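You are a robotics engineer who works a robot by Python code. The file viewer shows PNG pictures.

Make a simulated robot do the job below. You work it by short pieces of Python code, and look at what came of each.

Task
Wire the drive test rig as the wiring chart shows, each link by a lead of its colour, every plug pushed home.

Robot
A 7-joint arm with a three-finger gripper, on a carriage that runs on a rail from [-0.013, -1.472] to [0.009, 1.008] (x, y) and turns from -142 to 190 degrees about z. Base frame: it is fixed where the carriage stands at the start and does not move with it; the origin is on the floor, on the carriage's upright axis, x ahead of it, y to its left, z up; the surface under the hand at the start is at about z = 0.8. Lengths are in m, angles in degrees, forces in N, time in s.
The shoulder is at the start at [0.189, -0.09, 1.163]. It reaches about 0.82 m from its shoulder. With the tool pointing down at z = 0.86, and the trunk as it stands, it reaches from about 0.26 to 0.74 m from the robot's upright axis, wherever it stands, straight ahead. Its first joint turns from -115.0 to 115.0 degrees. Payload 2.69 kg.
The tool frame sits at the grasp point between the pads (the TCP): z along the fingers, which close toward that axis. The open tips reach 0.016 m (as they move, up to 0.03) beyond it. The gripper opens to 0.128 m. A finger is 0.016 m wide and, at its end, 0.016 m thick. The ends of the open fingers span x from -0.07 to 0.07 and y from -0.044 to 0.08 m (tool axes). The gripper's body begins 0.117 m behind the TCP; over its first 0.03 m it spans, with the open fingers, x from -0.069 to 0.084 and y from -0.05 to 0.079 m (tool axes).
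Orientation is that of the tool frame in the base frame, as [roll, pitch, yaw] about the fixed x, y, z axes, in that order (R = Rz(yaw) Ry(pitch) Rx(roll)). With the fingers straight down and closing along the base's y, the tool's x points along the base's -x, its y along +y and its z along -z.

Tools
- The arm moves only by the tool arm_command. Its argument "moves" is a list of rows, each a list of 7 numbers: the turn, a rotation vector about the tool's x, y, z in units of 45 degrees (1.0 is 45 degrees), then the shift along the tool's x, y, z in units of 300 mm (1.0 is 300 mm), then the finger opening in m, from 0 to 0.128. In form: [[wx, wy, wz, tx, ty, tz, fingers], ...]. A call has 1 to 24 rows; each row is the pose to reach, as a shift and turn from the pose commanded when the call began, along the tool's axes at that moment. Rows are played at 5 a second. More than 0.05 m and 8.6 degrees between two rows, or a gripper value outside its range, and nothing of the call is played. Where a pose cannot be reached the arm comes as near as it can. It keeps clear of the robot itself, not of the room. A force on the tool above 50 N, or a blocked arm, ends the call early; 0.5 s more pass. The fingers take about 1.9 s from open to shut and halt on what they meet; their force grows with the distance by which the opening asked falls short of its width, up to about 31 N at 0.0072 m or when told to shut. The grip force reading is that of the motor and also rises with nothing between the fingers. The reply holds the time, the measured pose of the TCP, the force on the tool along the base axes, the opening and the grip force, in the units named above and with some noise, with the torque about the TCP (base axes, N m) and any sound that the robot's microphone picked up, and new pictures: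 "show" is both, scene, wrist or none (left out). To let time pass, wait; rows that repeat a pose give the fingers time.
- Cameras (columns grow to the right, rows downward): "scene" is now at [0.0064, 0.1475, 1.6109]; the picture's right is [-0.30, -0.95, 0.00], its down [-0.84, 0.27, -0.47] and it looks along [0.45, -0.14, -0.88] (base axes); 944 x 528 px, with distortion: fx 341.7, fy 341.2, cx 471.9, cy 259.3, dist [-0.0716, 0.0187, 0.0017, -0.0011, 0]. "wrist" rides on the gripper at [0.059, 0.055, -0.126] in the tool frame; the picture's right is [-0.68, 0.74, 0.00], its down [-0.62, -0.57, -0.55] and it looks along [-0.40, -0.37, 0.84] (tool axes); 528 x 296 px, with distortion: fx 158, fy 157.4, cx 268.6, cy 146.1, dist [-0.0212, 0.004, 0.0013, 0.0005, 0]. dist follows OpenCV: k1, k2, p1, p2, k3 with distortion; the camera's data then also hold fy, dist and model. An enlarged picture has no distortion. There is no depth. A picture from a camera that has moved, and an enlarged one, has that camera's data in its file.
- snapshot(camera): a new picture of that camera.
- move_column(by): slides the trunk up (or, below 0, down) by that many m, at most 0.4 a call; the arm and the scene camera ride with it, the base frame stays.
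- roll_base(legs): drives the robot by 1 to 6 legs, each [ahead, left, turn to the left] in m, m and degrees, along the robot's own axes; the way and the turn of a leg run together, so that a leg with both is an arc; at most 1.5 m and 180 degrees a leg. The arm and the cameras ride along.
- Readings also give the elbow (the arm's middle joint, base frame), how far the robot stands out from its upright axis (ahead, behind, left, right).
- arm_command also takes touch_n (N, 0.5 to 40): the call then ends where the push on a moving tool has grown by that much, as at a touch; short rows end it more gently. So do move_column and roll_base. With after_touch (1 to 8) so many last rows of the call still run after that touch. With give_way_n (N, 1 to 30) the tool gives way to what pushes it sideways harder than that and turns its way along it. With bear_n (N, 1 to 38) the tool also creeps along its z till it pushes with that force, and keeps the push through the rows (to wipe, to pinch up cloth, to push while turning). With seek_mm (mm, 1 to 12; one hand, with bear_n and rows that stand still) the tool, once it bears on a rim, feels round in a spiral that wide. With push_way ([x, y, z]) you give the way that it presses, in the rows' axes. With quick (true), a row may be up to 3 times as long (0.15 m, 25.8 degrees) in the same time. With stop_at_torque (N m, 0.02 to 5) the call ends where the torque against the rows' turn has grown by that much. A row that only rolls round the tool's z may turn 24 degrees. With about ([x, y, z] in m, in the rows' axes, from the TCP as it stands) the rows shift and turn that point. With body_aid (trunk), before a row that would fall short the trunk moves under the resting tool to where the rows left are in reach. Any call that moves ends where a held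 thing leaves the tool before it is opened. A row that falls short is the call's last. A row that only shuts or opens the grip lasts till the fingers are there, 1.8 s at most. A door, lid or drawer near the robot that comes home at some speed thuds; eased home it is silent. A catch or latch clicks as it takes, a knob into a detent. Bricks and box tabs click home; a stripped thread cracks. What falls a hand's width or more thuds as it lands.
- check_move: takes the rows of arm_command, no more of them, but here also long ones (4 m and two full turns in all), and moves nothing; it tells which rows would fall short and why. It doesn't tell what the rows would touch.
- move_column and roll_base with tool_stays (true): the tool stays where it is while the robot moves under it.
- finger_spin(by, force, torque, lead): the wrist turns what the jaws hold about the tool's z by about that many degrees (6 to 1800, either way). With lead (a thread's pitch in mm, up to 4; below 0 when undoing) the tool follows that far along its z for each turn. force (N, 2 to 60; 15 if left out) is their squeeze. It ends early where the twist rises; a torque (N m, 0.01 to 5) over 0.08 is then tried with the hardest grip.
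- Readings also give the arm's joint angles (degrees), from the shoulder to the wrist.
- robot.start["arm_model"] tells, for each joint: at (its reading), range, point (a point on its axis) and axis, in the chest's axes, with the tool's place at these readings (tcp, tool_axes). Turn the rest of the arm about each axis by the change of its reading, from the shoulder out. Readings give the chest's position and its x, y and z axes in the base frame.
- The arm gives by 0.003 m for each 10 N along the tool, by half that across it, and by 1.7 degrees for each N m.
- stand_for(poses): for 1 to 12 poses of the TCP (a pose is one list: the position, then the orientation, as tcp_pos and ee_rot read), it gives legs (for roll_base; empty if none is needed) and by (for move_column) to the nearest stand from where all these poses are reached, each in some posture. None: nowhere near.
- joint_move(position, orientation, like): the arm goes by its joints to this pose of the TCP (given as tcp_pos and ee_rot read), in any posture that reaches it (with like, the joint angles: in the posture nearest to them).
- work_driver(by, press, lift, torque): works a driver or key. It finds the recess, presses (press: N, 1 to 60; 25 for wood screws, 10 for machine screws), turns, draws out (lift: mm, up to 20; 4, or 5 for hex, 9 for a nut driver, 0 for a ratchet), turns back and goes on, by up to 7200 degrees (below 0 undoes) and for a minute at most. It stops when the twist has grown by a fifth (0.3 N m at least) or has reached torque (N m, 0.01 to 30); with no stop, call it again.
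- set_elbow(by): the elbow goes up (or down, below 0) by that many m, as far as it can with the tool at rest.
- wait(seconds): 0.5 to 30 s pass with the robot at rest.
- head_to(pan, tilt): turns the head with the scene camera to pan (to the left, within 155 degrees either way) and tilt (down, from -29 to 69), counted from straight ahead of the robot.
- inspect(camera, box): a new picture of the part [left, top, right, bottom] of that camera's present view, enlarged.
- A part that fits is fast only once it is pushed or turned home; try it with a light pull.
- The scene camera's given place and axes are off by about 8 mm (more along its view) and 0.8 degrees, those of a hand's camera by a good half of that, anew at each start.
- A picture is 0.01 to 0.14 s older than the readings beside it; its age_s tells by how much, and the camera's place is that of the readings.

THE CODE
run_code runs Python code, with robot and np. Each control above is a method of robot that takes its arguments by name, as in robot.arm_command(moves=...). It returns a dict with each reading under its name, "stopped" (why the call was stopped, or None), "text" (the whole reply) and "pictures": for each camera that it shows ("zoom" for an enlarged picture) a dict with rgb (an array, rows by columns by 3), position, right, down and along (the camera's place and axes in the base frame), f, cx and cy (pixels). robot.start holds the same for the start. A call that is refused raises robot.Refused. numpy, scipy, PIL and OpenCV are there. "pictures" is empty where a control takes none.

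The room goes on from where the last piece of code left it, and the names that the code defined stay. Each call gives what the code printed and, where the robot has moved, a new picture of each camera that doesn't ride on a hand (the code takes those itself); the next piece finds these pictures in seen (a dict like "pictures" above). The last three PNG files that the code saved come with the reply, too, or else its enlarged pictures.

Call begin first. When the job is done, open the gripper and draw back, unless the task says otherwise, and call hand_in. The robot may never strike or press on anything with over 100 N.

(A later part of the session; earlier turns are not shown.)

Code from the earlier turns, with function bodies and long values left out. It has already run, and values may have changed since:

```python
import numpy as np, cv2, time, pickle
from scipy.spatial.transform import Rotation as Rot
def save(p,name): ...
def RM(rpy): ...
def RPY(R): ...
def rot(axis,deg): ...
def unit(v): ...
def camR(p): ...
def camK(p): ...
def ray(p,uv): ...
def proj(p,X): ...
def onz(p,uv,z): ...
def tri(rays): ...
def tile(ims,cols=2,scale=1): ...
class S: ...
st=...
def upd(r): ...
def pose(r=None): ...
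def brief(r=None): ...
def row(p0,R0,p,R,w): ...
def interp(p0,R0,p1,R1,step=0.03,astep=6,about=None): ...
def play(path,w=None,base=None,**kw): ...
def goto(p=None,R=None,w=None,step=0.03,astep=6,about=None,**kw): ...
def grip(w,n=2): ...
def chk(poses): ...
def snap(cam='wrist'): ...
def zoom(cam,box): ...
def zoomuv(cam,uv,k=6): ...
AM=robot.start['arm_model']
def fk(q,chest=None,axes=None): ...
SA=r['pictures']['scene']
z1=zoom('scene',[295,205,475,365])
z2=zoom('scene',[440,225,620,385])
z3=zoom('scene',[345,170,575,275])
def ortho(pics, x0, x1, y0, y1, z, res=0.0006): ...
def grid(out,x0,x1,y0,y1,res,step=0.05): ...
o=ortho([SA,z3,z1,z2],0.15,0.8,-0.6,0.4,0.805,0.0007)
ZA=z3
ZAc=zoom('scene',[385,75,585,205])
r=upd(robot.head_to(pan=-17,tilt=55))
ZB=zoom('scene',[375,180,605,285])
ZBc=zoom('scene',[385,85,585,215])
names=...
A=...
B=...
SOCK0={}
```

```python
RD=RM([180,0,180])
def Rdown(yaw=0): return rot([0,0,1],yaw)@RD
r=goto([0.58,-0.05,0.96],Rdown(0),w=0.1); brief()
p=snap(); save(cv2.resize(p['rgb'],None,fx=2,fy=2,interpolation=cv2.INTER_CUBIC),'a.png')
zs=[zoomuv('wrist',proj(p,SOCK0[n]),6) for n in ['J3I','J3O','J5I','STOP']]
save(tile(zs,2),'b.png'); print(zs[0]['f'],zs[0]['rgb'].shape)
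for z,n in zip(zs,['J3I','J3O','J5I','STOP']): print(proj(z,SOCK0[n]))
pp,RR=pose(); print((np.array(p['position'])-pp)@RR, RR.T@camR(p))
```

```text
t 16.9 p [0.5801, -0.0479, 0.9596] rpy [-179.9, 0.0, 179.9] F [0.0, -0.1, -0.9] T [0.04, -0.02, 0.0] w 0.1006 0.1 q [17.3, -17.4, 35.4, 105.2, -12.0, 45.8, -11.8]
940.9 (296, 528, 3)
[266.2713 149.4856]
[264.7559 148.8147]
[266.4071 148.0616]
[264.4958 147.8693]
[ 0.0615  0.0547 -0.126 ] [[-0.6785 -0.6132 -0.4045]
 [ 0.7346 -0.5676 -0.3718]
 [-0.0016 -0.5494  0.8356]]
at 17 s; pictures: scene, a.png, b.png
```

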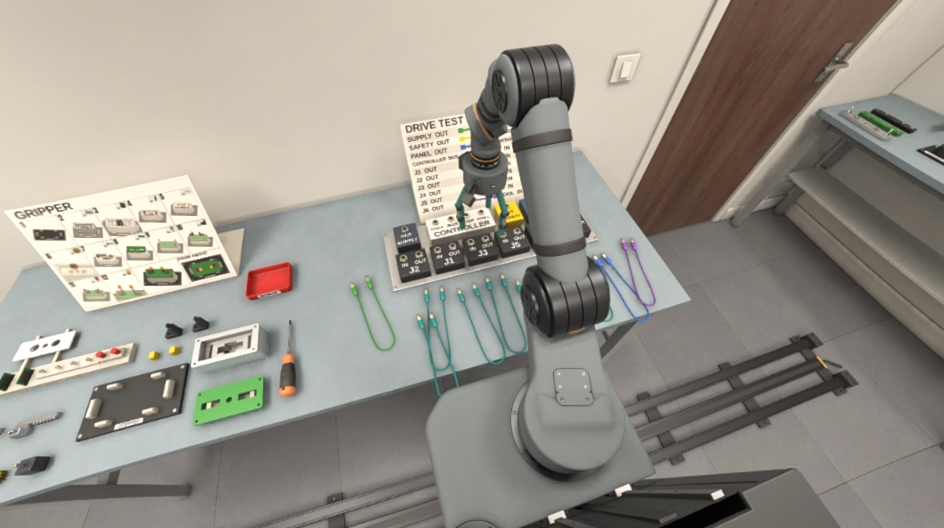

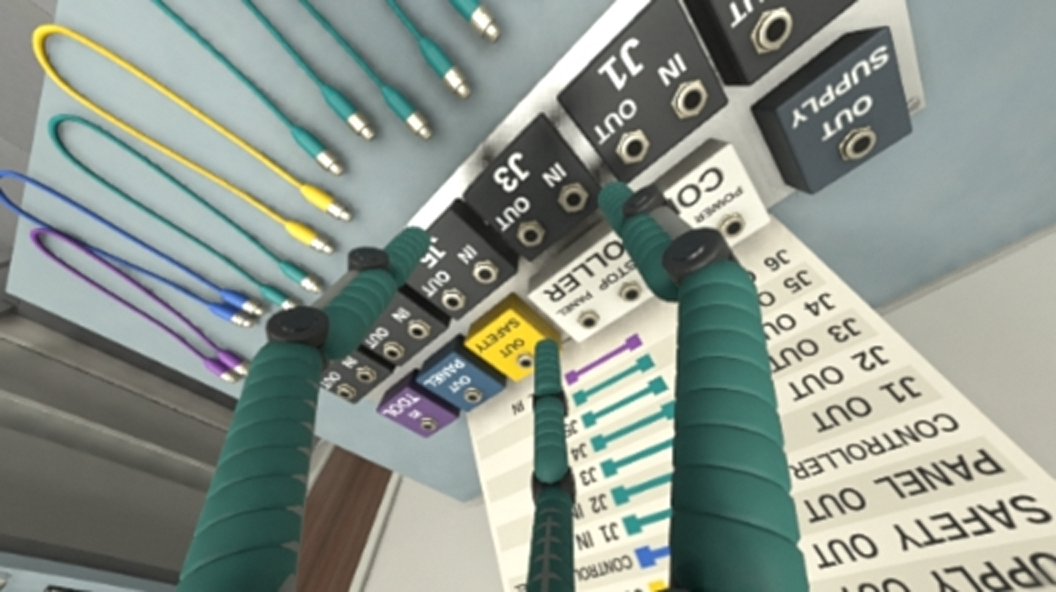

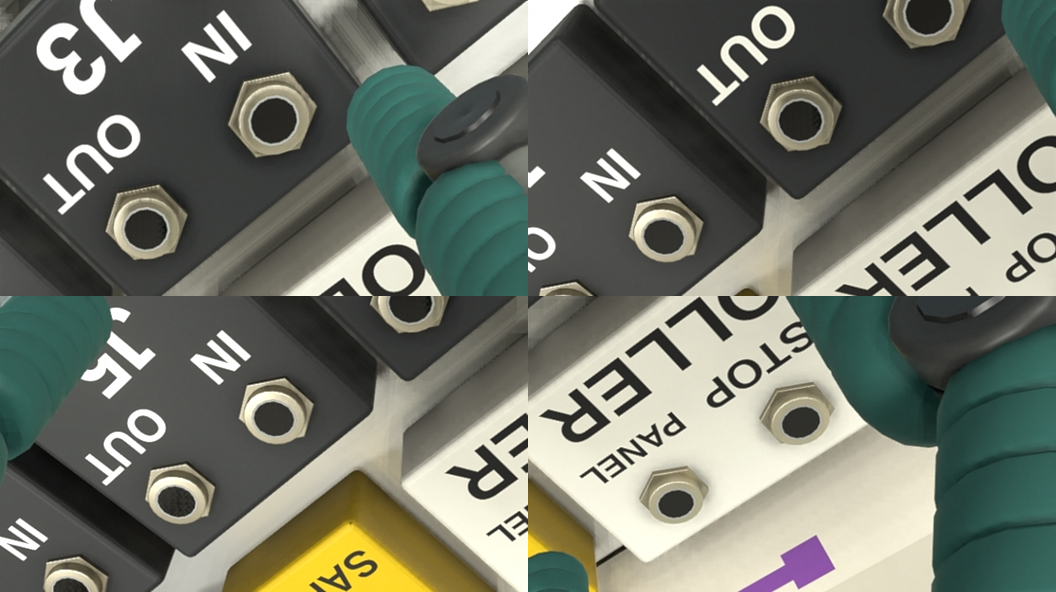

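```python
for i in range(4):
    r=robot.snapshot(camera='wrist'); print(list(r.keys()) if i==0 else '', r['pictures']['wrist']['position'], r.get('tcp_pos'))
for i in range(4):
    r=upd(robot.arm_command(moves=[[0,0,0,0,0,0,st.w]],show='wrist')); pp,RR=pose(); p=r['pictures']['wrist']
    print(r['tcp_pos'],r['ee_rot'],p['position'],(np.array(p['position'])-pp)@RR, fk(r['joint angles'])[0], r['chest position'])
lib3=r'''
def find_hole(z,uv,rpx,maxd=None):
    im=np.asarray(z['rgb']).astype('uint8');g=cv2.GaussianBlur(cv2.cvtColor(im,cv2.COLOR_RGB2GRAY),(0,0),0.8)
    best=None
    for th in (80,100):
        m=(g<th).astype('uint8')
        cs,_=cv2.findContours(m,cv2.RETR_LIST,cv2.CHAIN_APPROX_NONE)
        for c in cs:
            if len(c)<20: continue
            a=cv2.contourArea(c)
            if a<0.25*np.pi*rpx**2 or a>1.6*np.pi*rpx**2: continue
            (x,y),(d1,d2),an=cv2.fitEllipse(c)
            if not(0<=x<im.shape[1] and 0<=y<im.shape[0]): continue
            if abs(a/(np.pi*d1*d2/4)-1)>0.03 or not(0.75<max(d1,d2)/2/rpx<1.3): continue
            if g[int(y),int(x)]>th: continue
            px=im[int(y),int(x)].astype(int)
            if px.max()-px.min()>25: continue
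            P=c[:,0,:]-[x,y];t=np.radians(an);u=P@[np.cos(t),np.sin(t)];v=P@[-np.sin(t),np.cos(t)]
            res=np.std(np.hypot(u/(d1/2),v/(d2/2)))*rpx
            if res>0.7: continue
            d=np.hypot(x-uv[0],y-uv[1])
            if d>(maxd or 3*rpx): continue
            if best is None or d<best[0]-1.5: best=(d,np.array([x,y]),max(d1,d2)/2)
    return best
'''
open('lib3.py','w').write(lib3); exec(lib3)
for z,n in zip(zs,['J3I','J3O','J5I','STOP']):
    d=(SOCK0[n]-z['position'])@z['along']; print(find_hole(z,proj(z,SOCK0[n]),z['f']*0.005/d),z['f']*0.005/d)
```

```text
['stopped', 'text', 'taken', 'pictures'] [0.5187 0.0071 1.0855] None
 [0.5187 0.0071 1.0855] None
 [0.5187 0.0071 1.0855] None
 [0.5187 0.0071 1.0855] None
[0.5802, -0.0478, 0.9596] [-179.9, 0.1, 179.9] [0.5188 0.0072 1.0855] [ 0.0613  0.0547 -0.1261] [ 0.5792 -0.0485  0.9599] [-0.0002, 0.0001, 1.1836]
[0.5804, -0.0478, 0.9596] [-179.9, 0.1, 179.9] [0.5189 0.0072 1.0855] [ 0.0614  0.0547 -0.1261] [ 0.5793 -0.0483  0.9598] [-0.0001, 0.0003, 1.1836]
[0.5804, -0.0478, 0.9596] [-179.9, 0.1, 179.9] [0.5189 0.0071 1.0855] [ 0.0614  0.0546 -0.1261] [ 0.58   -0.0484  0.9601] [-0.0001, 0.0002, 1.1836]
[0.5804, -0.0478, 0.9596] [-179.9, 0.1, 179.9] [0.5189 0.0071 1.0855] [ 0.0614  0.0546 -0.1261] [ 0.5799 -0.0484  0.9601] [-0.0002, 0.0002, 1.1836]
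(np.float64(30.082670433551908), array([273.4161, 120.2637]), 22.301326751708984) 19.59045238587612
(np.float64(29.42215693361062), array([271.9219, 120.2785]), 20.461519241333008) 18.39920157356467
(np.float64(26.607208440571174), array([273.461 , 122.4065]), 18.647388458251953) 17.26421856481939
(np.float64(23.305580399567443), array([272.4751, 125.9723]), 18.150901794433594) 16.13216845502383
at 18 s; pictures: scene
```

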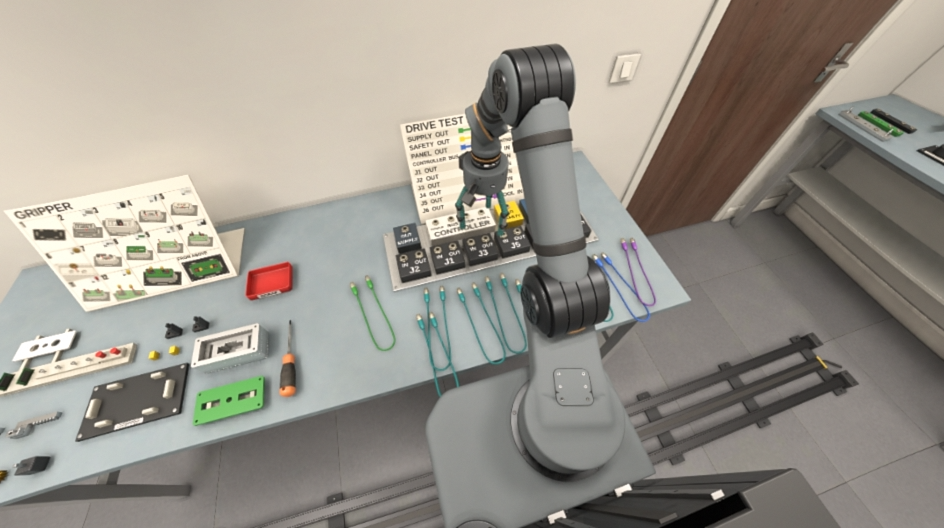

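```python
lib4=r'''
def still(show='wrist'):
    return upd(robot.arm_command(moves=[[0,0,0,0,0,0,st.w]]*2,show=show))
def meta(p): return {k:v for k,v in p.items() if k!='rgb'}
def collect(S,maxdist=0.34,tol=3):
    r=still(); p=r['pictures']['wrist']; out=[]
    for n,X in S.items():
        v=X-p['position'];d=v@p['along']
        if d<0.05 or np.linalg.norm(v)>maxdist or d/np.linalg.norm(v)<0.75: continue
        uv=proj(p,X)
        if not(15<uv[0]<513 and 12<uv[1]<284): continue
        z=zoomuv('wrist',uv,6); rp=z['f']*0.0056/d
        b=find_hole(z,proj(z,X),rp,tol*rp)
        if b is not None: out.append(dict(n=n,uv=b[1],r=b[2],cam=meta(z),tcp=pose(),q=r['joint angles']))
    return out
'''
open('lib4.py','w').write(lib4); exec(lib4)
OBS=[]
OBS.append(collect(SOCK0)); print(len(OBS[-1]))
plan=[([0.58,0.08,0.93],Rdown(-45)),([0.62,0.10,0.93],Rdown(-100)),([0.62,0.05,0.93],Rdown(20)),([0.60,-0.05,0.93],Rdown(90)),([0.62,-0.18,0.93],Rdown(45)),([0.60,-0.28,0.93],Rdown(0)),([0.60,-0.28,0.93],Rdown(90)),([0.60,-0.2,0.93],Rdown(-60))]
print(chk(plan)['text'])
```

```text
10
every row is in reach
at 19 s; pictures: scene, 058_zoom.png, 059_zoom.png, 060_zoom.png
```

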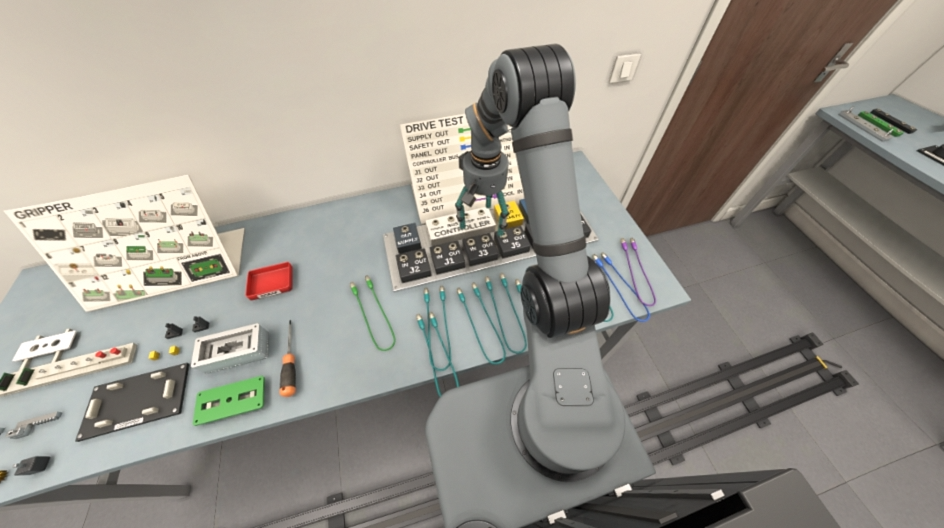

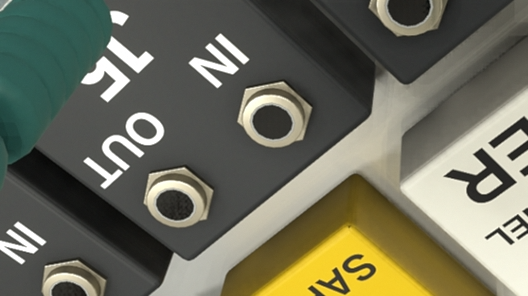

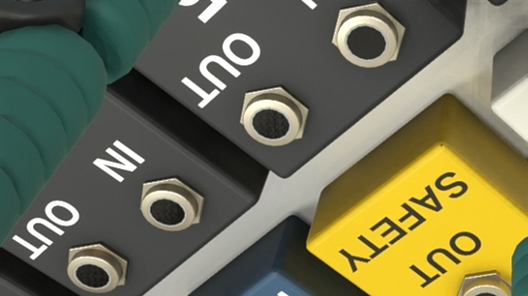

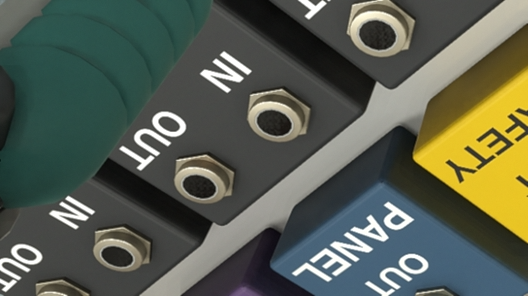

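```python
def Rtilt(yaw,axis,deg): return rot(axis,deg)@Rdown(yaw)
plan+=[([0.60,-0.12,0.94],Rtilt(0,[1,0,0],30)),([0.60,-0.05,0.94],Rtilt(0,[1,0,0],-30)),([0.60,0.03,0.94],Rtilt(0,[0,1,0],-25)),([0.58,0.10,0.93],Rdown(0))]
for pp,RR in plan:
    r=goto(pp,RR,astep=8)
    if r['stopped']: break
    OBS.append(collect(SOCK0)); o=OBS[-1]
    pm,Rm=pose(); c=st.r['pictures']['wrist']
    print(len(o),pm,(np.array(c['position'])-pm)@Rm,RPY(Rm.T@camR(c)),st.r['joint angles'])
save(st.r['pictures']['wrist'],'a.png')
```

```text
6 [0.5819 0.0765 0.9315] [ 0.0604  0.0556 -0.1256] [-33.3001   0.0187 132.4197] [0.8, -13.3, 39.9, 105.0, -10.3, 41.0, 46.4]
goto off by 0.0032 0.1
4 [0.6187 0.1027 0.929 ] [ 0.0584  0.055  -0.1276] [-33.2546  -0.0728 132.5974] [-8.3, -3.2, 45.4, 92.8, -12.5, 48.7, 98.1]
10 [0.6187 0.0502 0.9306] [ 0.0583  0.0538 -0.1274] [-33.2369   0.1073 132.4248] [8.3, -19.0, 45.2, 92.8, -13.1, 48.9, -22.0]
9 [ 0.6021 -0.0515  0.9303] [ 0.0591  0.0554 -0.126 ] [-33.3599  -0.0105 132.5957] [23.9, -25.8, 43.4, 97.4, -11.3, 45.5, -100.5]
9 [ 0.6188 -0.1788  0.9273] [ 0.0595  0.0547 -0.1281] [-33.1832  -0.0671 132.6245] [26.6, -12.4, 49.3, 84.3, -14.4, 54.4, -73.9]
goto off by 0.0035 0.1
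6 [ 0.6001 -0.2804  0.9334] [ 0.0603  0.0549 -0.1257] [-33.1784  -0.0077 132.3856] [28.6, -2.0, 52.1, 76.8, -16.2, 59.8, -43.1]
7 [ 0.5985 -0.2789  0.9295] [ 0.0595  0.0537 -0.1269] [-33.2082   0.0296 132.6515] [37.7, -14.2, 52.5, 76.8, -15.8, 58.9, -129.5]
goto off by 0.0031 0.4
3 [ 0.6018 -0.2023  0.9285] [ 0.0606  0.055  -0.1275] [-33.2411  -0.0882 132.5407] [18.4, 2.4, 47.3, 88.7, -13.4, 51.6, 25.2]
goto off by 0.0036 0.2
12 [ 0.599  -0.118   0.9406] [ 0.0583  0.0545 -0.126 ] [-33.2075   0.0966 132.6292] [32.0, -9.1, 54.0, 81.0, 11.2, 72.5, -62.4]
8 [ 0.6007 -0.0502  0.9405] [ 0.058   0.0547 -0.1281] [-33.2636   0.031  132.5617] [0.0, -13.4, 46.8, 98.2, -54.9, 58.4, 27.3]
8 [0.5989 0.0287 0.9406] [ 0.0589  0.0563 -0.1257] [-33.2434   0.0729 132.5062] [37.9, -61.2, 36.3, 120.7, -96.0, 11.1, 111.5]
8 [0.5806 0.1014 0.9308] [ 0.0588  0.0553 -0.1264] [-33.3145  -0.1286 132.7306] [20.3, -43.1, 44.5, 94.8, -11.9, 47.3, 9.8]
at 53 s; pictures: scene, a.png
```

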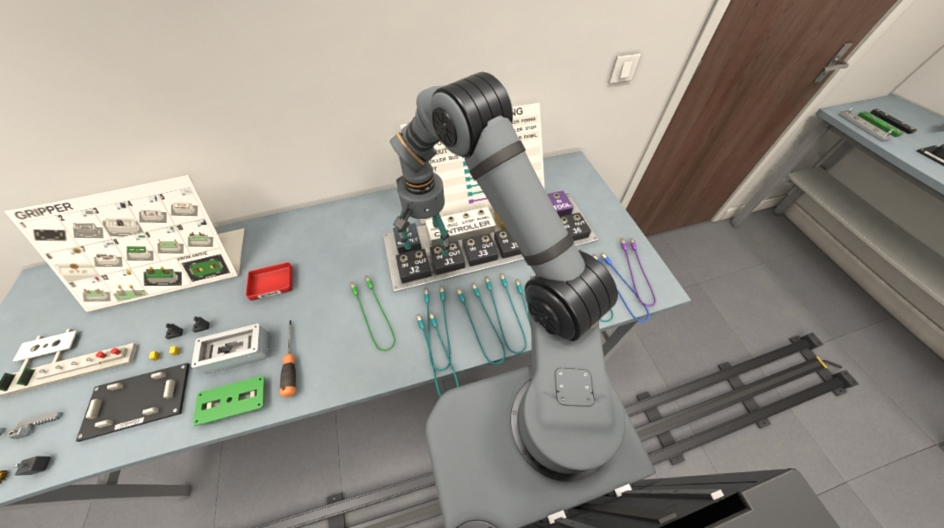

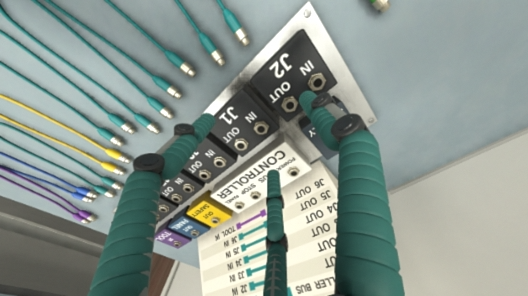

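```python
from scipy.optimize import least_squares
obs=[(i,o) for i,O in enumerate(OBS) for o in O]
ns=[n for n in names if sum(o['n']==n for i,o in obs)>=2]; print([(n,sum(o['n']==n for i,o in obs)) for n in names])
C0=np.array([0.059,0.055,-0.126]); RC0=RM([-33.25,0,132.55])
def resid(x,mode):
    dt=x[:3];dR=Rot.from_rotvec(x[3:6]).as_matrix();X=dict(zip(ns,x[6:].reshape(-1,3)));res=[]
    for i,o in obs:
        if o['n'] not in X: continue
        c=o['cam']
        if mode==0: P=np.array(c['position']);R=camR(c)
        else: P=o['tcp'][0]+o['tcp'][1]@C0;R=o['tcp'][1]@RC0
        P=P+R@dt;R=R@dR
        v=(X[o['n']]-P)@R
        res+=list((np.array([v[0],v[1]])-(o['uv']-[c['cx'],c['cy']])/c['f']*v[2])*1000)
    return np.array(res)
x0=np.r_[np.zeros(6),np.concatenate([SOCK0[n] for n in ns])]
for mode in (1,0):
    s=least_squares(resid,x0,args=(mode,),loss='soft_l1',f_scale=0.5)
    print(mode,'rms mm',np.sqrt(np.mean(s.fun**2)),np.abs(s.fun).max(),'dt',s.x[:3],'dR',np.degrees(s.x[3:6]))
    for n,X in zip(ns,s.x[6:].reshape(-1,3)): print('  ',n,X) if mode==0 else None
save(np.zeros((8,8,3)),'a.png')
```

```text
[('SUP', 1), ('POWER', 6), ('BUS', 5), ('STOP', 7), ('CPANEL', 7), ('SAFETY', 5), ('PANEL', 3), ('TOOL', 1), ('J2I', 3), ('J2O', 3), ('J1I', 8), ('J1O', 7), ('J3I', 8), ('J3O', 6), ('J5I', 6), ('J5O', 9), ('J4I', 6), ('J4O', 4), ('J6I', 3), ('J6O', 2)]
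1 rms mm 0.7177827464281695 2.298113264584262 dt [ 0.0066 -0.003  -0.0008] dR [-0.1997 -0.1255 -0.1604]
0 rms mm 0.5406789866326989 1.5526552053851255 dt [ 0.0071 -0.0024 -0.0009] dR [-0.0483 -0.1119 -0.1941]
   POWER [0.6981 0.0639 0.8478]
   BUS [0.6979 0.0164 0.8487]
   STOP [ 0.6973 -0.0319  0.8479]
   CPANEL [ 0.6967 -0.0798  0.8483]
   SAFETY [ 0.6957 -0.1628  0.8482]
   PANEL [ 0.6952 -0.2481  0.8476]
   J2I [0.5963 0.1802 0.8481]
   J2O [0.596  0.1362 0.8478]
   J1I [0.5953 0.082  0.8481]
   J1O [0.595  0.0382 0.8478]
   J3I [ 0.5943 -0.0158  0.8481]
   J3O [ 0.5937 -0.0598  0.8479]
   J5I [ 0.5936 -0.1139  0.8479]
   J5O [ 0.5928 -0.1578  0.848 ]
   J4I [ 0.5921 -0.2118  0.848 ]
   J4O [ 0.5916 -0.2557  0.848 ]
   J6I [ 0.5911 -0.3097  0.8483]
   J6O [ 0.5909 -0.3537  0.8477]
at 53 s; pictures: a.png
```

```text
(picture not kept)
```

```python
SOL=dict(zip(ns,s.x[6:].reshape(-1,3)))
LAY={'POWER':(0.103,-0.1152),}
# layout in rig frame (u along +x, v along +y), origin J2I
th=np.arctan2(SOL['J2I'][0]-SOL['J6O'][0],SOL['J2I'][1]-SOL['J6O'][1]); print(np.degrees(th))
ex=np.array([np.cos(th),-np.sin(th),0]);ey=np.array([np.sin(th),np.cos(th),0])
for n in ns: print(n,round((SOL[n]-SOL['J2I'])@ex*1000,1),round((SOL[n]-SOL['J2I'])@ey*1000,1),end=' | ')
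print()
DT=s.x[:3].copy();DR=Rot.from_rotvec(s.x[3:6]).as_matrix()
lib5=r'''
def fix(p):
    q=dict(p);R=camR(p);q['position']=np.array(p['position'])+R@DT;R=R@DR
    q['right'],q['down'],q['along']=R[:,0],R[:,1],R[:,2];return q
def wsnap(): return fix(snap('wrist'))
def wzoom(X,k=6,p=None):
    p=p or wsnap(); return fix(zoomuv('wrist',proj(p,X),k))
'''
open('lib5.py','w').write(lib5); exec(lib5)
SOCK=dict(SOL)
for n in ('SUP','TOOL'):
    for i,o in obs:
        if o['n']==n: SOCK[n]=onz(fix(o['cam']),o['uv'],0.848); print(n,SOCK[n])
for i,O in enumerate(OBS):
    d=np.array([onz(fix(o['cam']),o['uv'],0.848)-SOCK[o['n']] for o in O])*1000
    print(i,d.mean(0)[:2],d.std(0)[:2],'rad',np.mean([o['r']/o['cam']['f']*((SOCK[o['n']]-fix(o['cam'])['position'])@o['cam']['along']) for o in O]))
goto([0.58,0.26,0.93],Rdown(0)); goto([0.59,0.27,0.87],Rdown(0)); brief()
p=wsnap(); G1=wzoom([0.575,0.328,0.807],5,p);G2=wzoom([0.58,0.285,0.807],5,p)
save(tile([p,G1,G2],2),'a.png')
```

```text
0.5806610872470892
POWER 102.9 -115.3 | BUS 103.2 -162.8 | STOP 103.1 -211.1 | CPANEL 103.0 -258.9 | SAFETY 102.9 -342.0 | PANEL 103.2 -427.3 | J2I 0.0 0.0 | J2O 0.1 -44.0 | J1I 0.0 -98.2 | J1O 0.1 -142.0 | J3I -0.0 -196.0 | J3O -0.2 -240.0 | J5I 0.2 -294.2 | J5O -0.1 -338.1 | J4I -0.3 -392.0 | J4O -0.3 -436.0 | J6I -0.3 -489.9 | J6O -0.0 -533.9 | 
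SUP [0.7002 0.158  0.848 ]
TOOL [ 0.694  -0.3328  0.848 ]
0 [-1.7003  0.2171] [0.1582 0.1076] rad 0.0058685564079032386
1 [ 0.4249 -0.5442] [0.0714 0.0983] rad 0.005821713167237576
2 [-0.1096 -1.4939] [0.1177 0.2765] rad 0.0060497414808334815
3 [0.183  0.1606] [0.2704 0.1963] rad 0.005940235638744718
4 [0.1701 0.0716] [0.1927 0.2097] rad 0.005900606119347358
5 [-0.245  -0.0008] [0.1427 0.1239] rad 0.006055359349486922
6 [-0.4705  0.1587] [0.1654 0.123 ] rad 0.0060885600607979715
7 [ 0.7667 -0.1526] [0.2127 0.0791] rad 0.005667901595303316
8 [-0.0828 -0.0226] [0.0587 0.049 ] rad 0.006049354128431296
9 [-0.2334 -0.1564] [0.2699 0.2683] rad 0.005812496355707245
10 [ 0.8777 -0.336 ] [0.248  0.3141] rad 0.005672612155609763
11 [0.8518 0.4023] [0.3678 0.2909] rad 0.005707250399912578
12 [-0.2584  0.2335] [0.1475 0.1165] rad 0.005598070661639367
t 55.5 p [0.5877, 0.2686, 0.8699] rpy [-179.9, 0.1, -179.9] F [0.0, 0.4, -0.3] T [0.02, -0.02, -0.04] w 0.1006 0.0 q [0.6, -37.1, 61.3, 73.8, -13.9, 52.1, 22.5]
at 55 s; pictures: scene, a.png
```

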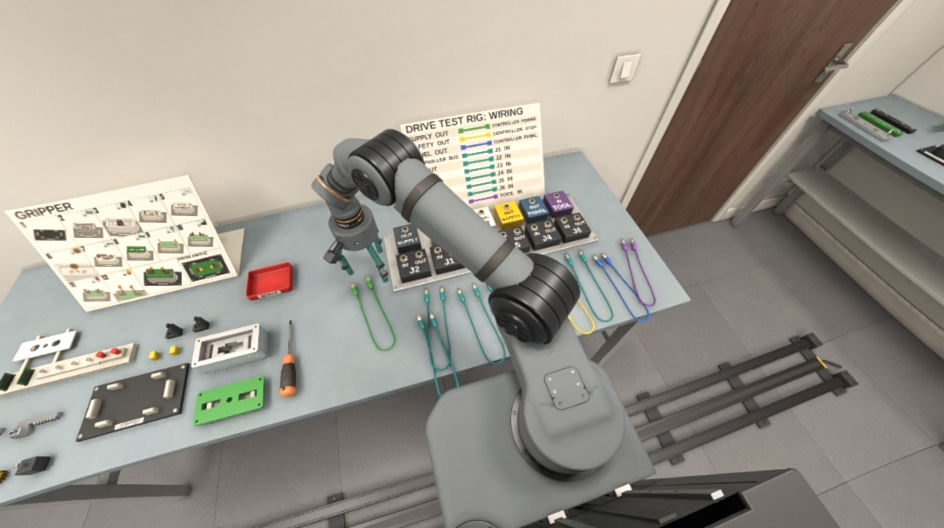

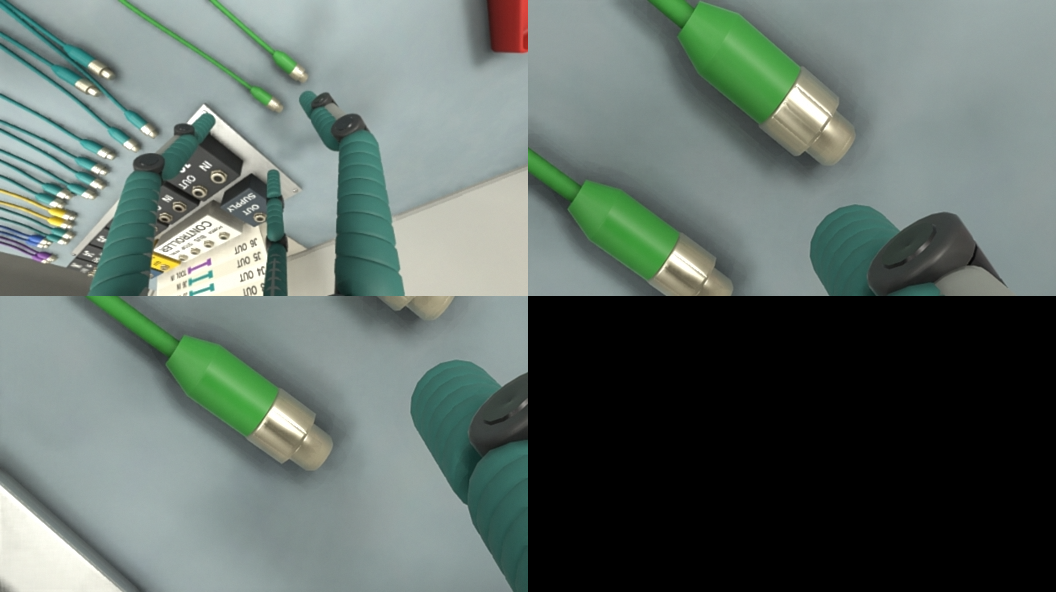

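```python
goto([0.53,0.33,0.86],Rdown(110),astep=8); brief()
p2=wsnap(); H1=wzoom([0.575,0.328,0.807],5,p2);H2=wzoom([0.58,0.285,0.807],5,p2)
a=ortho([G1,G2],0.53,0.62,0.27,0.35,0.8075,0.00015);b=ortho([H1,H2],0.53,0.62,0.27,0.35,0.8075,0.00015)
save(tile([grid(a,0.53,0.62,0.27,0.35,0.00015,0.01),grid(b,0.53,0.62,0.27,0.35,0.00015,0.01)],2),'a.png'); save(tile([H1,H2],2),'b.png')
```

```text
t 58.6 p [0.5309, 0.3326, 0.8591] rpy [-179.9, 0.0, -69.7] F [0.1, -0.5, -0.1] T [0.0, -0.03, 0.0] w 0.1006 0.2 q [-1.4, -45.1, 61.9, 75.7, -12.8, 49.2, -77.0]
at 59 s; pictures: scene, a.png, b.png
```

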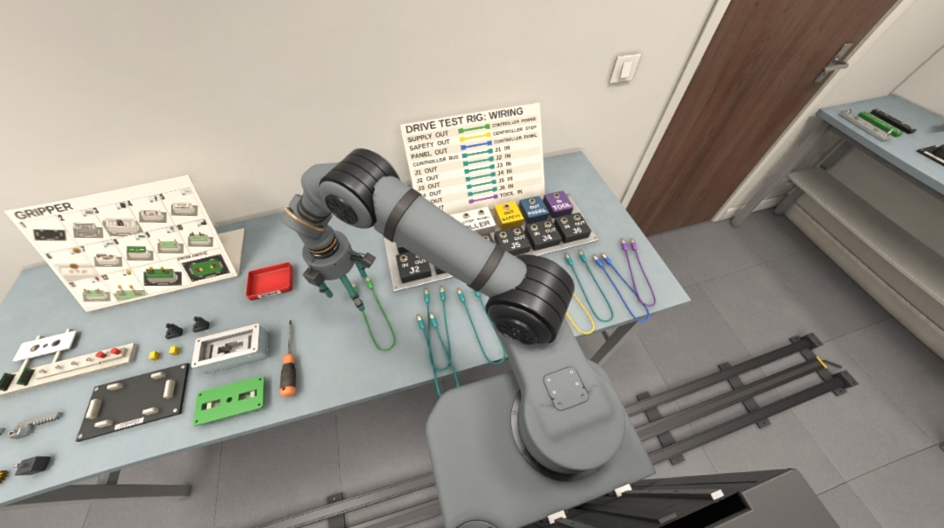

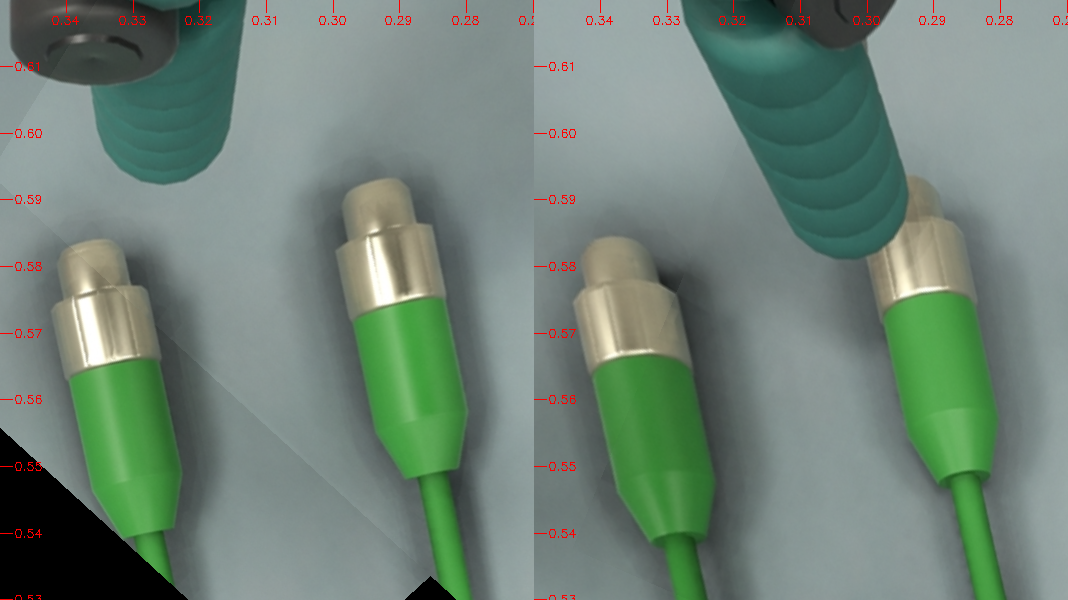

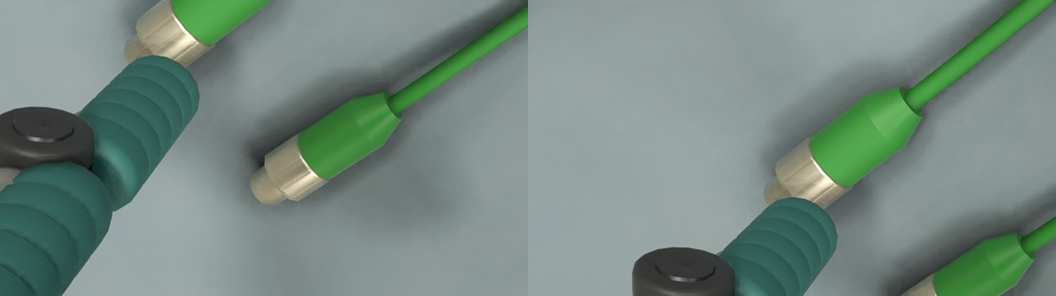

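```python
goto([0.50,0.36,0.88],Rdown(90),w=0.02); grip(0.02); brief()
goto([0.50,0.38,0.845]); 
p0,R0=pose()
r=play(interp(p0,R0,p0+[0,0,-0.025],R0,step=0.0015),touch_n=2); print(r['text'])
za=zoomuv('scene',proj(snap('scene'),[0.5,0.38,0.83]),6)
zb=wzoom(pose()[0]+[0,0,-0.015],3)
goto(pose()[0]+[0,0,0.05]); brief()
save(za,'a.png');save(zb,'b.png')
```

```text
t 61.0 p [0.4984, 0.3587, 0.8816] rpy [179.9, 0.5, -90.1] F [0.46, 0.07, 0.24] T [0.01, -0.01, -0.02] w 0.0206 0.0 q [-2.7, -48.6, 57.7, 77.8, -13.1, 51.6, -52.8]
STOPPED: stopped in row 13: the force on the tool changed by as much as was asked; the commanded pose now lies on the row's line, as far along as the tool got
time_s: 64.9
tcp_pos: [0.5014, 0.382, 0.8289]
ee_rot: [-180.0, 0.0, -90.1]
force: [0.7, -0.6, 1.1]
torque: [-0.02, -0.01, 0.04]
gripper_width: 0.0206
gripper_force: 0.2
joint angles: [-7.2, -44.8, 67.2, 70.7, -13.0, 48.9, -50.8]
elbow: [0.3877, 0.2392, 1.2587]
joints allow a turn about the tool's z of: [220.0, -120.0]
trunk travel left (down, up): [-0.797, 0.193]
robot x, y, heading: [-0.0016, 0.0011, -0.5]
stands out: [0.558, 0.218, 1.218, 1.683]
chest position: [-0.0005, 0.0011, 1.1791]
chest axes: [[1.0, -0.0045, 0.0], [0.0045, 1.0, 0.0], [0.0, 0.0, 1.0]]
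head pan, tilt: [-16.9, 54.9]
stopped in row 13: the force on the tool changed by as much as was asked; the commanded pose now lies on the row's line, as far along as the tool got
goto off by 0.0034 0.1
t 65.8 p [0.5036, 0.3795, 0.8794] rpy [-179.9, 0.1, -90.1] F [-0.7, 0.0, 0.0] T [-0.01, 0.02, 0.0] w 0.0206 0.0 q [-7.0, -44.8, 60.0, 73.0, -14.6, 54.6, -52.6]
at 66 s; pictures: scene, a.png, b.png
```

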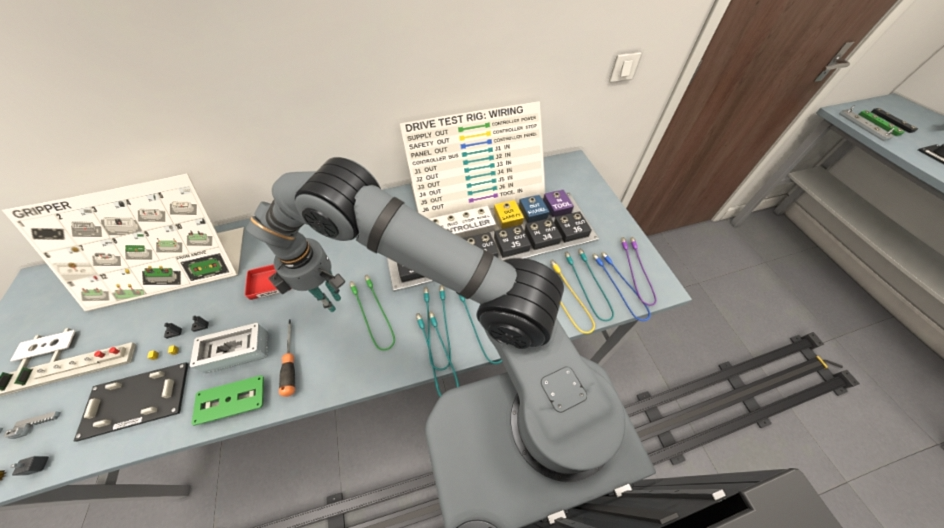

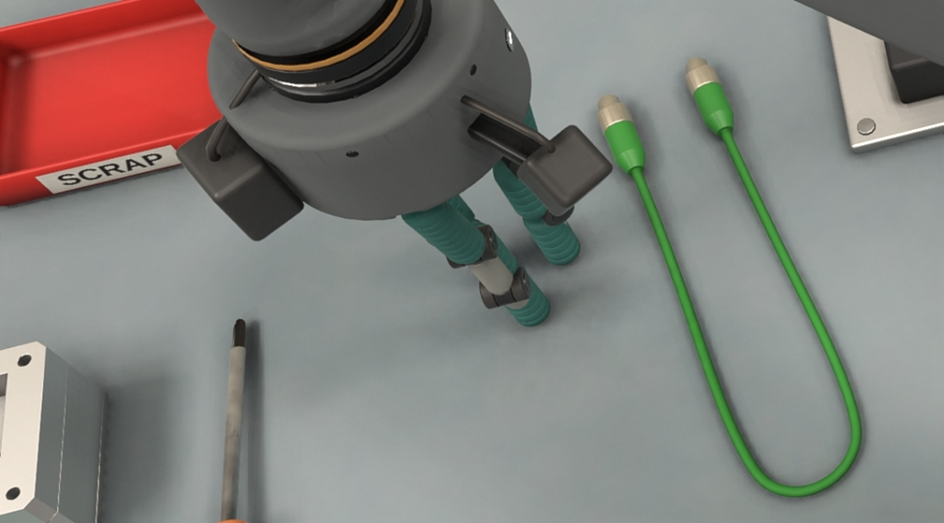

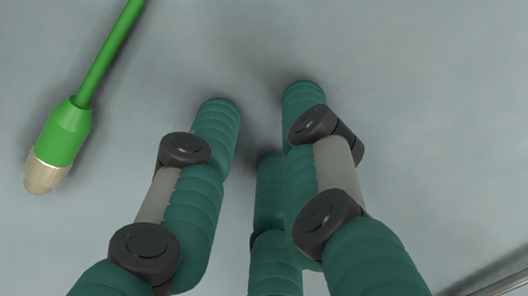

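```python
cs=[];rs=[]
for O in OBS:
    o=O[0];cs.append((np.array(o['cam']['position'])-o['tcp'][0])@o['tcp'][1]);rs.append(o['tcp'][1].T@camR(o['cam']))
C0=np.mean(cs,0);RC0=Rot.from_matrix(np.array(rs)).mean().as_matrix();print(C0,np.std(cs,0),RPY(RC0))
CT=C0+RC0@DT;RCT=RC0@DR;print(CT)
lib6=r'''
def tcam(p):
    q=dict(p);q['position']=CT;q['right'],q['down'],q['along']=RCT[:,0],RCT[:,1],RCT[:,2];return q
def campose(p):
    # tool pose implied by a fixed wrist picture
    R=camR(p)@RCT.T;return np.array(p['position'])-R@CT,R
TW=tcam(dict(f=158.0,fy=157.4,cx=268.6,cy=146.1,dist=np.array([-0.0212,0.004,0.0013,0.0005,0.])))
def tzoom(Xt,k=6):
    return zoomuv('wrist',proj(TW,Xt),k)
def circ(c,ax,r,n=24):
    ax=unit(ax);u=unit(np.cross(ax,[0.3,0.5,0.8]));v=np.cross(ax,u);t=np.linspace(0,2*np.pi,n+1)
    return np.array(c)+r*(np.outer(np.cos(t),u)+np.outer(np.sin(t),v))
def poly(im,p,P,col=(255,0,0),s=1):
    uv=(proj(p,P)+0.5)*s-0.5;cv2.polylines(im,[np.round(uv*8).astype('int32')],False,col,1,cv2.LINE_AA,3)
def up(p,s=2): return cv2.resize(np.asarray(p['rgb']).astype('uint8'),None,fx=s,fy=s,interpolation=cv2.INTER_CUBIC)
def fingers(w):
    r=w/2+0.008;return [np.array([r*np.cos(a),r*np.sin(a),0]) for a in np.radians([-30,210,90])]
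'''
open('lib6.py','w').write(lib6); exec(lib6)
grip(0.035); w=st.r['gripper_width']
z=tcam(tzoom([0,0,0.02],5)); im=up(z)
for f in fingers(w):
    for zz,rr in ((0.029,0.002),(0.027,0.0053),(0.024,0.0074),(0.021,0.008),(0.01,0.008)): poly(im,z,circ(f+[0,0,zz],[0,0,1],rr),s=2)
save(np.vstack([up(z),im]),'a.png')
```

```text
[ 0.0594  0.0549 -0.1267] [0.001  0.0007 0.0009] [-33.2499   0.0026 132.5658]
[ 0.0564  0.0618 -0.1261]
at 67 s; pictures: scene, a.png
```

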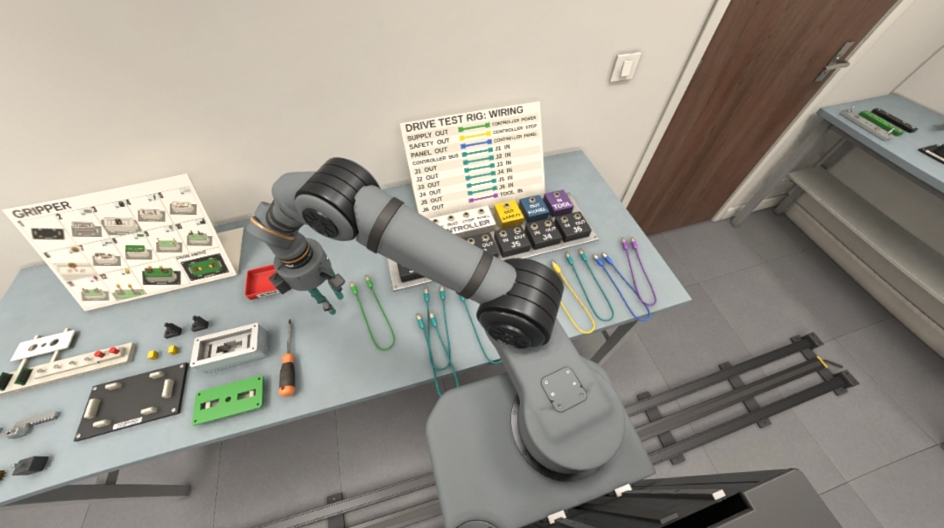

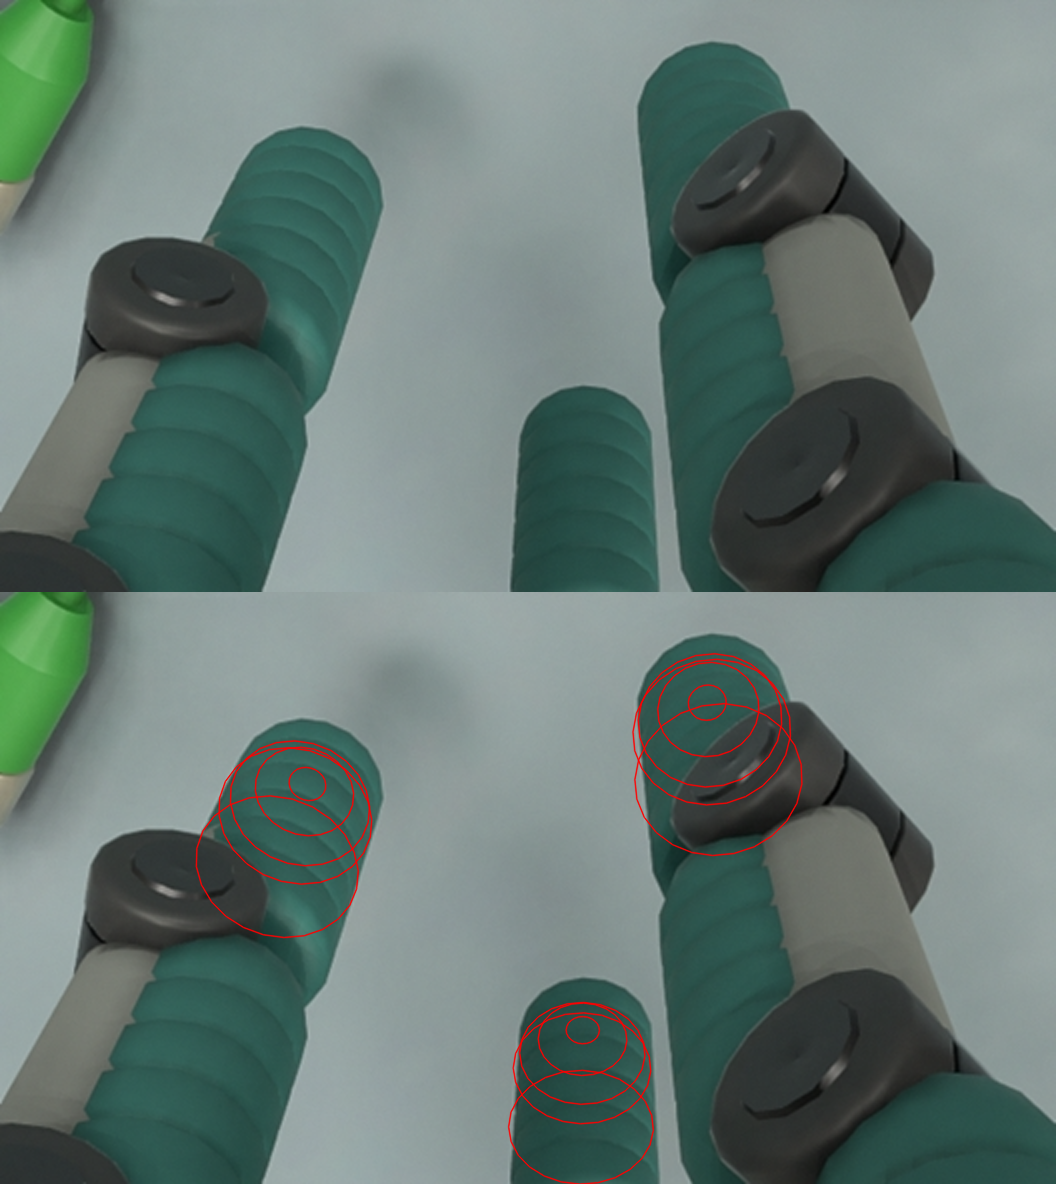

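```python
lib7=r'''
QROLL={'C':np.eye(3),'A':rot([0,0,1],-120),'B':rot([0,0,1],120)}   # canonical frame (free finger at +y) in tool axes
FREE='A'
PINCH=np.array([0,-0.0086,0.022])
def Rpick(psi,e,free=None):
    d=np.array([np.cos(np.radians(psi)),np.sin(np.radians(psi)),0]);Z=np.array([0,0,1.]);e=np.radians(e)
    z=np.cos(e)*d-np.sin(e)*Z;y=np.sin(e)*d+np.cos(e)*Z
    return np.array([np.cross(y,z),y,z]).T@QROLL[free or FREE].T
def Rins(psi,e,free=None):
    # plug down; the hand leans towards azimuth psi
    d=np.array([np.cos(np.radians(psi)),np.sin(np.radians(psi)),0]);Z=np.array([0,0,1.]);e=np.radians(e)
    z=-np.sin(e)*d-np.cos(e)*Z;y=np.cos(e)*d-np.sin(e)*Z
    return np.array([np.cross(y,z),y,z]).T@QROLL[free or FREE].T
def pin(free=None): return QROLL[free or FREE]@PINCH
def at(X,R,pt=None): return np.array(X)-R@(pin() if pt is None else pt)
from scipy.optimize import least_squares
QR=np.array(AM['range'])
def ik(p,R,q0,chest=None,wq=0.02):
    q0=np.clip(np.array(q0,float),QR[:,0]+1,QR[:,1]-1)
    def f(q):
        pp,RR,_,_=fk(q,chest);return np.r_[(pp-p)*1000,Rot.from_matrix(RR.T@R).as_rotvec()*300,(q-q0)*wq]
    s=least_squares(f,q0,bounds=(QR[:,0],QR[:,1]));return s.x,np.linalg.norm(s.fun[:6])
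'''
open('lib7.py','w').write(lib7); exec(lib7)
tip=np.array([0.593,0.2936,0.8073]);psi=10.8;d=np.array([np.cos(np.radians(psi)),np.sin(np.radians(psi)),0])
for free in 'ACB':
    R=Rpick(psi,32,free);P=at(tip-0.028*d+[0,0,0.06],R,pin(free))
    print(free,P,RPY(R),chk([(P,R)])['text'])
    q,e=ik(P,R,st.r['joint angles']);print(q,e,fk(q)[2][[2,3,5]])
    for ps in (180,135,225):
        R=Rins(ps,32,free);P2=at(SOCK['POWER']+[0,0,0.03],R,pin(free));print('  ',ps,ik(P2,R,q))
```

```text
A [0.5516 0.2857 0.8863] [-141.3343  -47.2592  -36.6528] every row is in reach
[  39.2081 -107.4318   68.115    98.6742 -130.8575   60.3707   -0.3926] 0.036820182174133485 [[ 0.1807 -0.099   1.1791]
 [ 0.2856  0.1603  1.2535]
 [ 0.3184  0.2413  1.0346]]
   180 (array([  15.3107,  -33.7803,   48.4259,  115.3938, -151.2974,   20.0294, -172.    ]), np.float64(0.06740686269528413))
   135 (array([ -22.6033,    5.6536,   52.459 ,  112.695 , -116.4014,   32.075 , -172.    ]), np.float64(43.758945046347534))
   225 (array([ 37.9731, -44.2825,  54.805 ,  96.0648, -93.2033, -22.7961, 100.8299]), np.float64(0.043053056689607114))
C [0.5516 0.2857 0.8863] [122.    0.  100.8] every row is in reach
[  57.6877 -122.7557   72.3837   83.1764   85.4841  -54.211    76.8736] 0.0354401016797748 [[ 0.1428 -0.1322  1.1791]
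 [ 0.2638  0.1251  1.2325]
 [ 0.3185  0.2412  1.0347]]
   180 (array([  19.9471,  -40.1104,   49.0798,  113.177 ,   44.5606,  -18.9195, -106.8097]), np.float64(0.07897802920552544))
   135 (array([  23.2086,  -56.4254,   61.8892,   77.4743,  145.6857,  -51.6227, -142.1332]), np.float64(0.05900143107573516))
   225 (array([ 41.3589, -48.5499,  55.6635,  93.7268,  71.7682,  22.6223, 153.9452]), np.float64(0.05261719055259424))
B [0.5516 0.2857 0.8863] [-141.3343   47.2592 -121.7472] every row is in reach
[  70.8479 -132.9735   76.2511   71.5573 -117.4783   49.9845   99.3922] 0.0671586864859187 [[ 0.1103 -0.1477  1.1791]
 [ 0.2458  0.1057  1.2132]
 [ 0.3184  0.2414  1.0346]]
   180 (array([  24.7301,  -46.4619,   49.9005,  110.5366, -137.5446,   17.7877,  -61.9233]), np.float64(0.07422835154641395))
   135 (array([  21.7858,  -54.7222,   61.3673,   78.7963,  -62.0035,   50.8327, -108.4086]), np.float64(0.06407230356179752))
   225 (array([ 86.3997, -97.8913,  84.5611,  24.2312,   9.6985,  54.0602,  89.0277]), np.float64(0.02032356928542895))
at 67 s; pictures: scene
```

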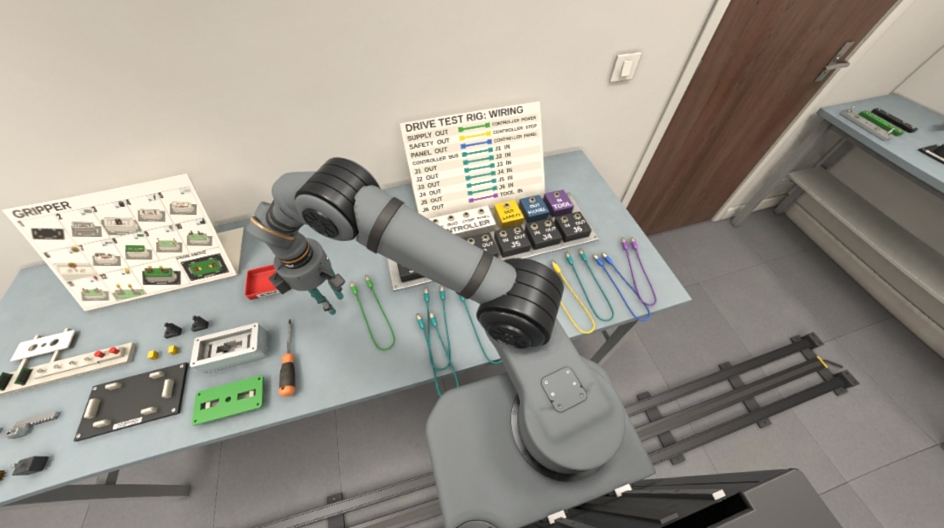

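```python
R=Rpick(psi,32);P=at(tip-0.028*d+[0,0,0.08],R)
goto([0.55,0.32,0.95]); 
goto(P+[0,0,0.04],R,w=0.03); brief()
goto(P,R); brief()
p=wsnap(); z=wzoom(tip-0.022*d,4,p)
save(tile([p,z],2),'a.png')
save(zoomuv('scene',proj(snap('scene'),P+[-0.08,0,0.05]),3),'b.png')
```

```text
goto off by 0.0037 0.2
t 71.2 p [0.5526, 0.2838, 0.9448] rpy [-141.4, -47.4, -36.9] F [0.3, -0.4, -0.2] T [0.02, 0.03, 0.01] w 0.0305 0.1 q [34.9, -103.6, 56.5, 108.0, -128.3, 59.7, -3.0]
t 72.2 p [0.5517, 0.2878, 0.905] rpy [-141.6, -47.1, -36.5] F [0.6, -0.1, -0.1] T [0.01, 0.03, 0.06] w 0.0305 0.0 q [34.4, -103.2, 63.5, 104.5, -131.3, 60.9, 0.8]
at 72 s; pictures: scene, a.png, b.png
```

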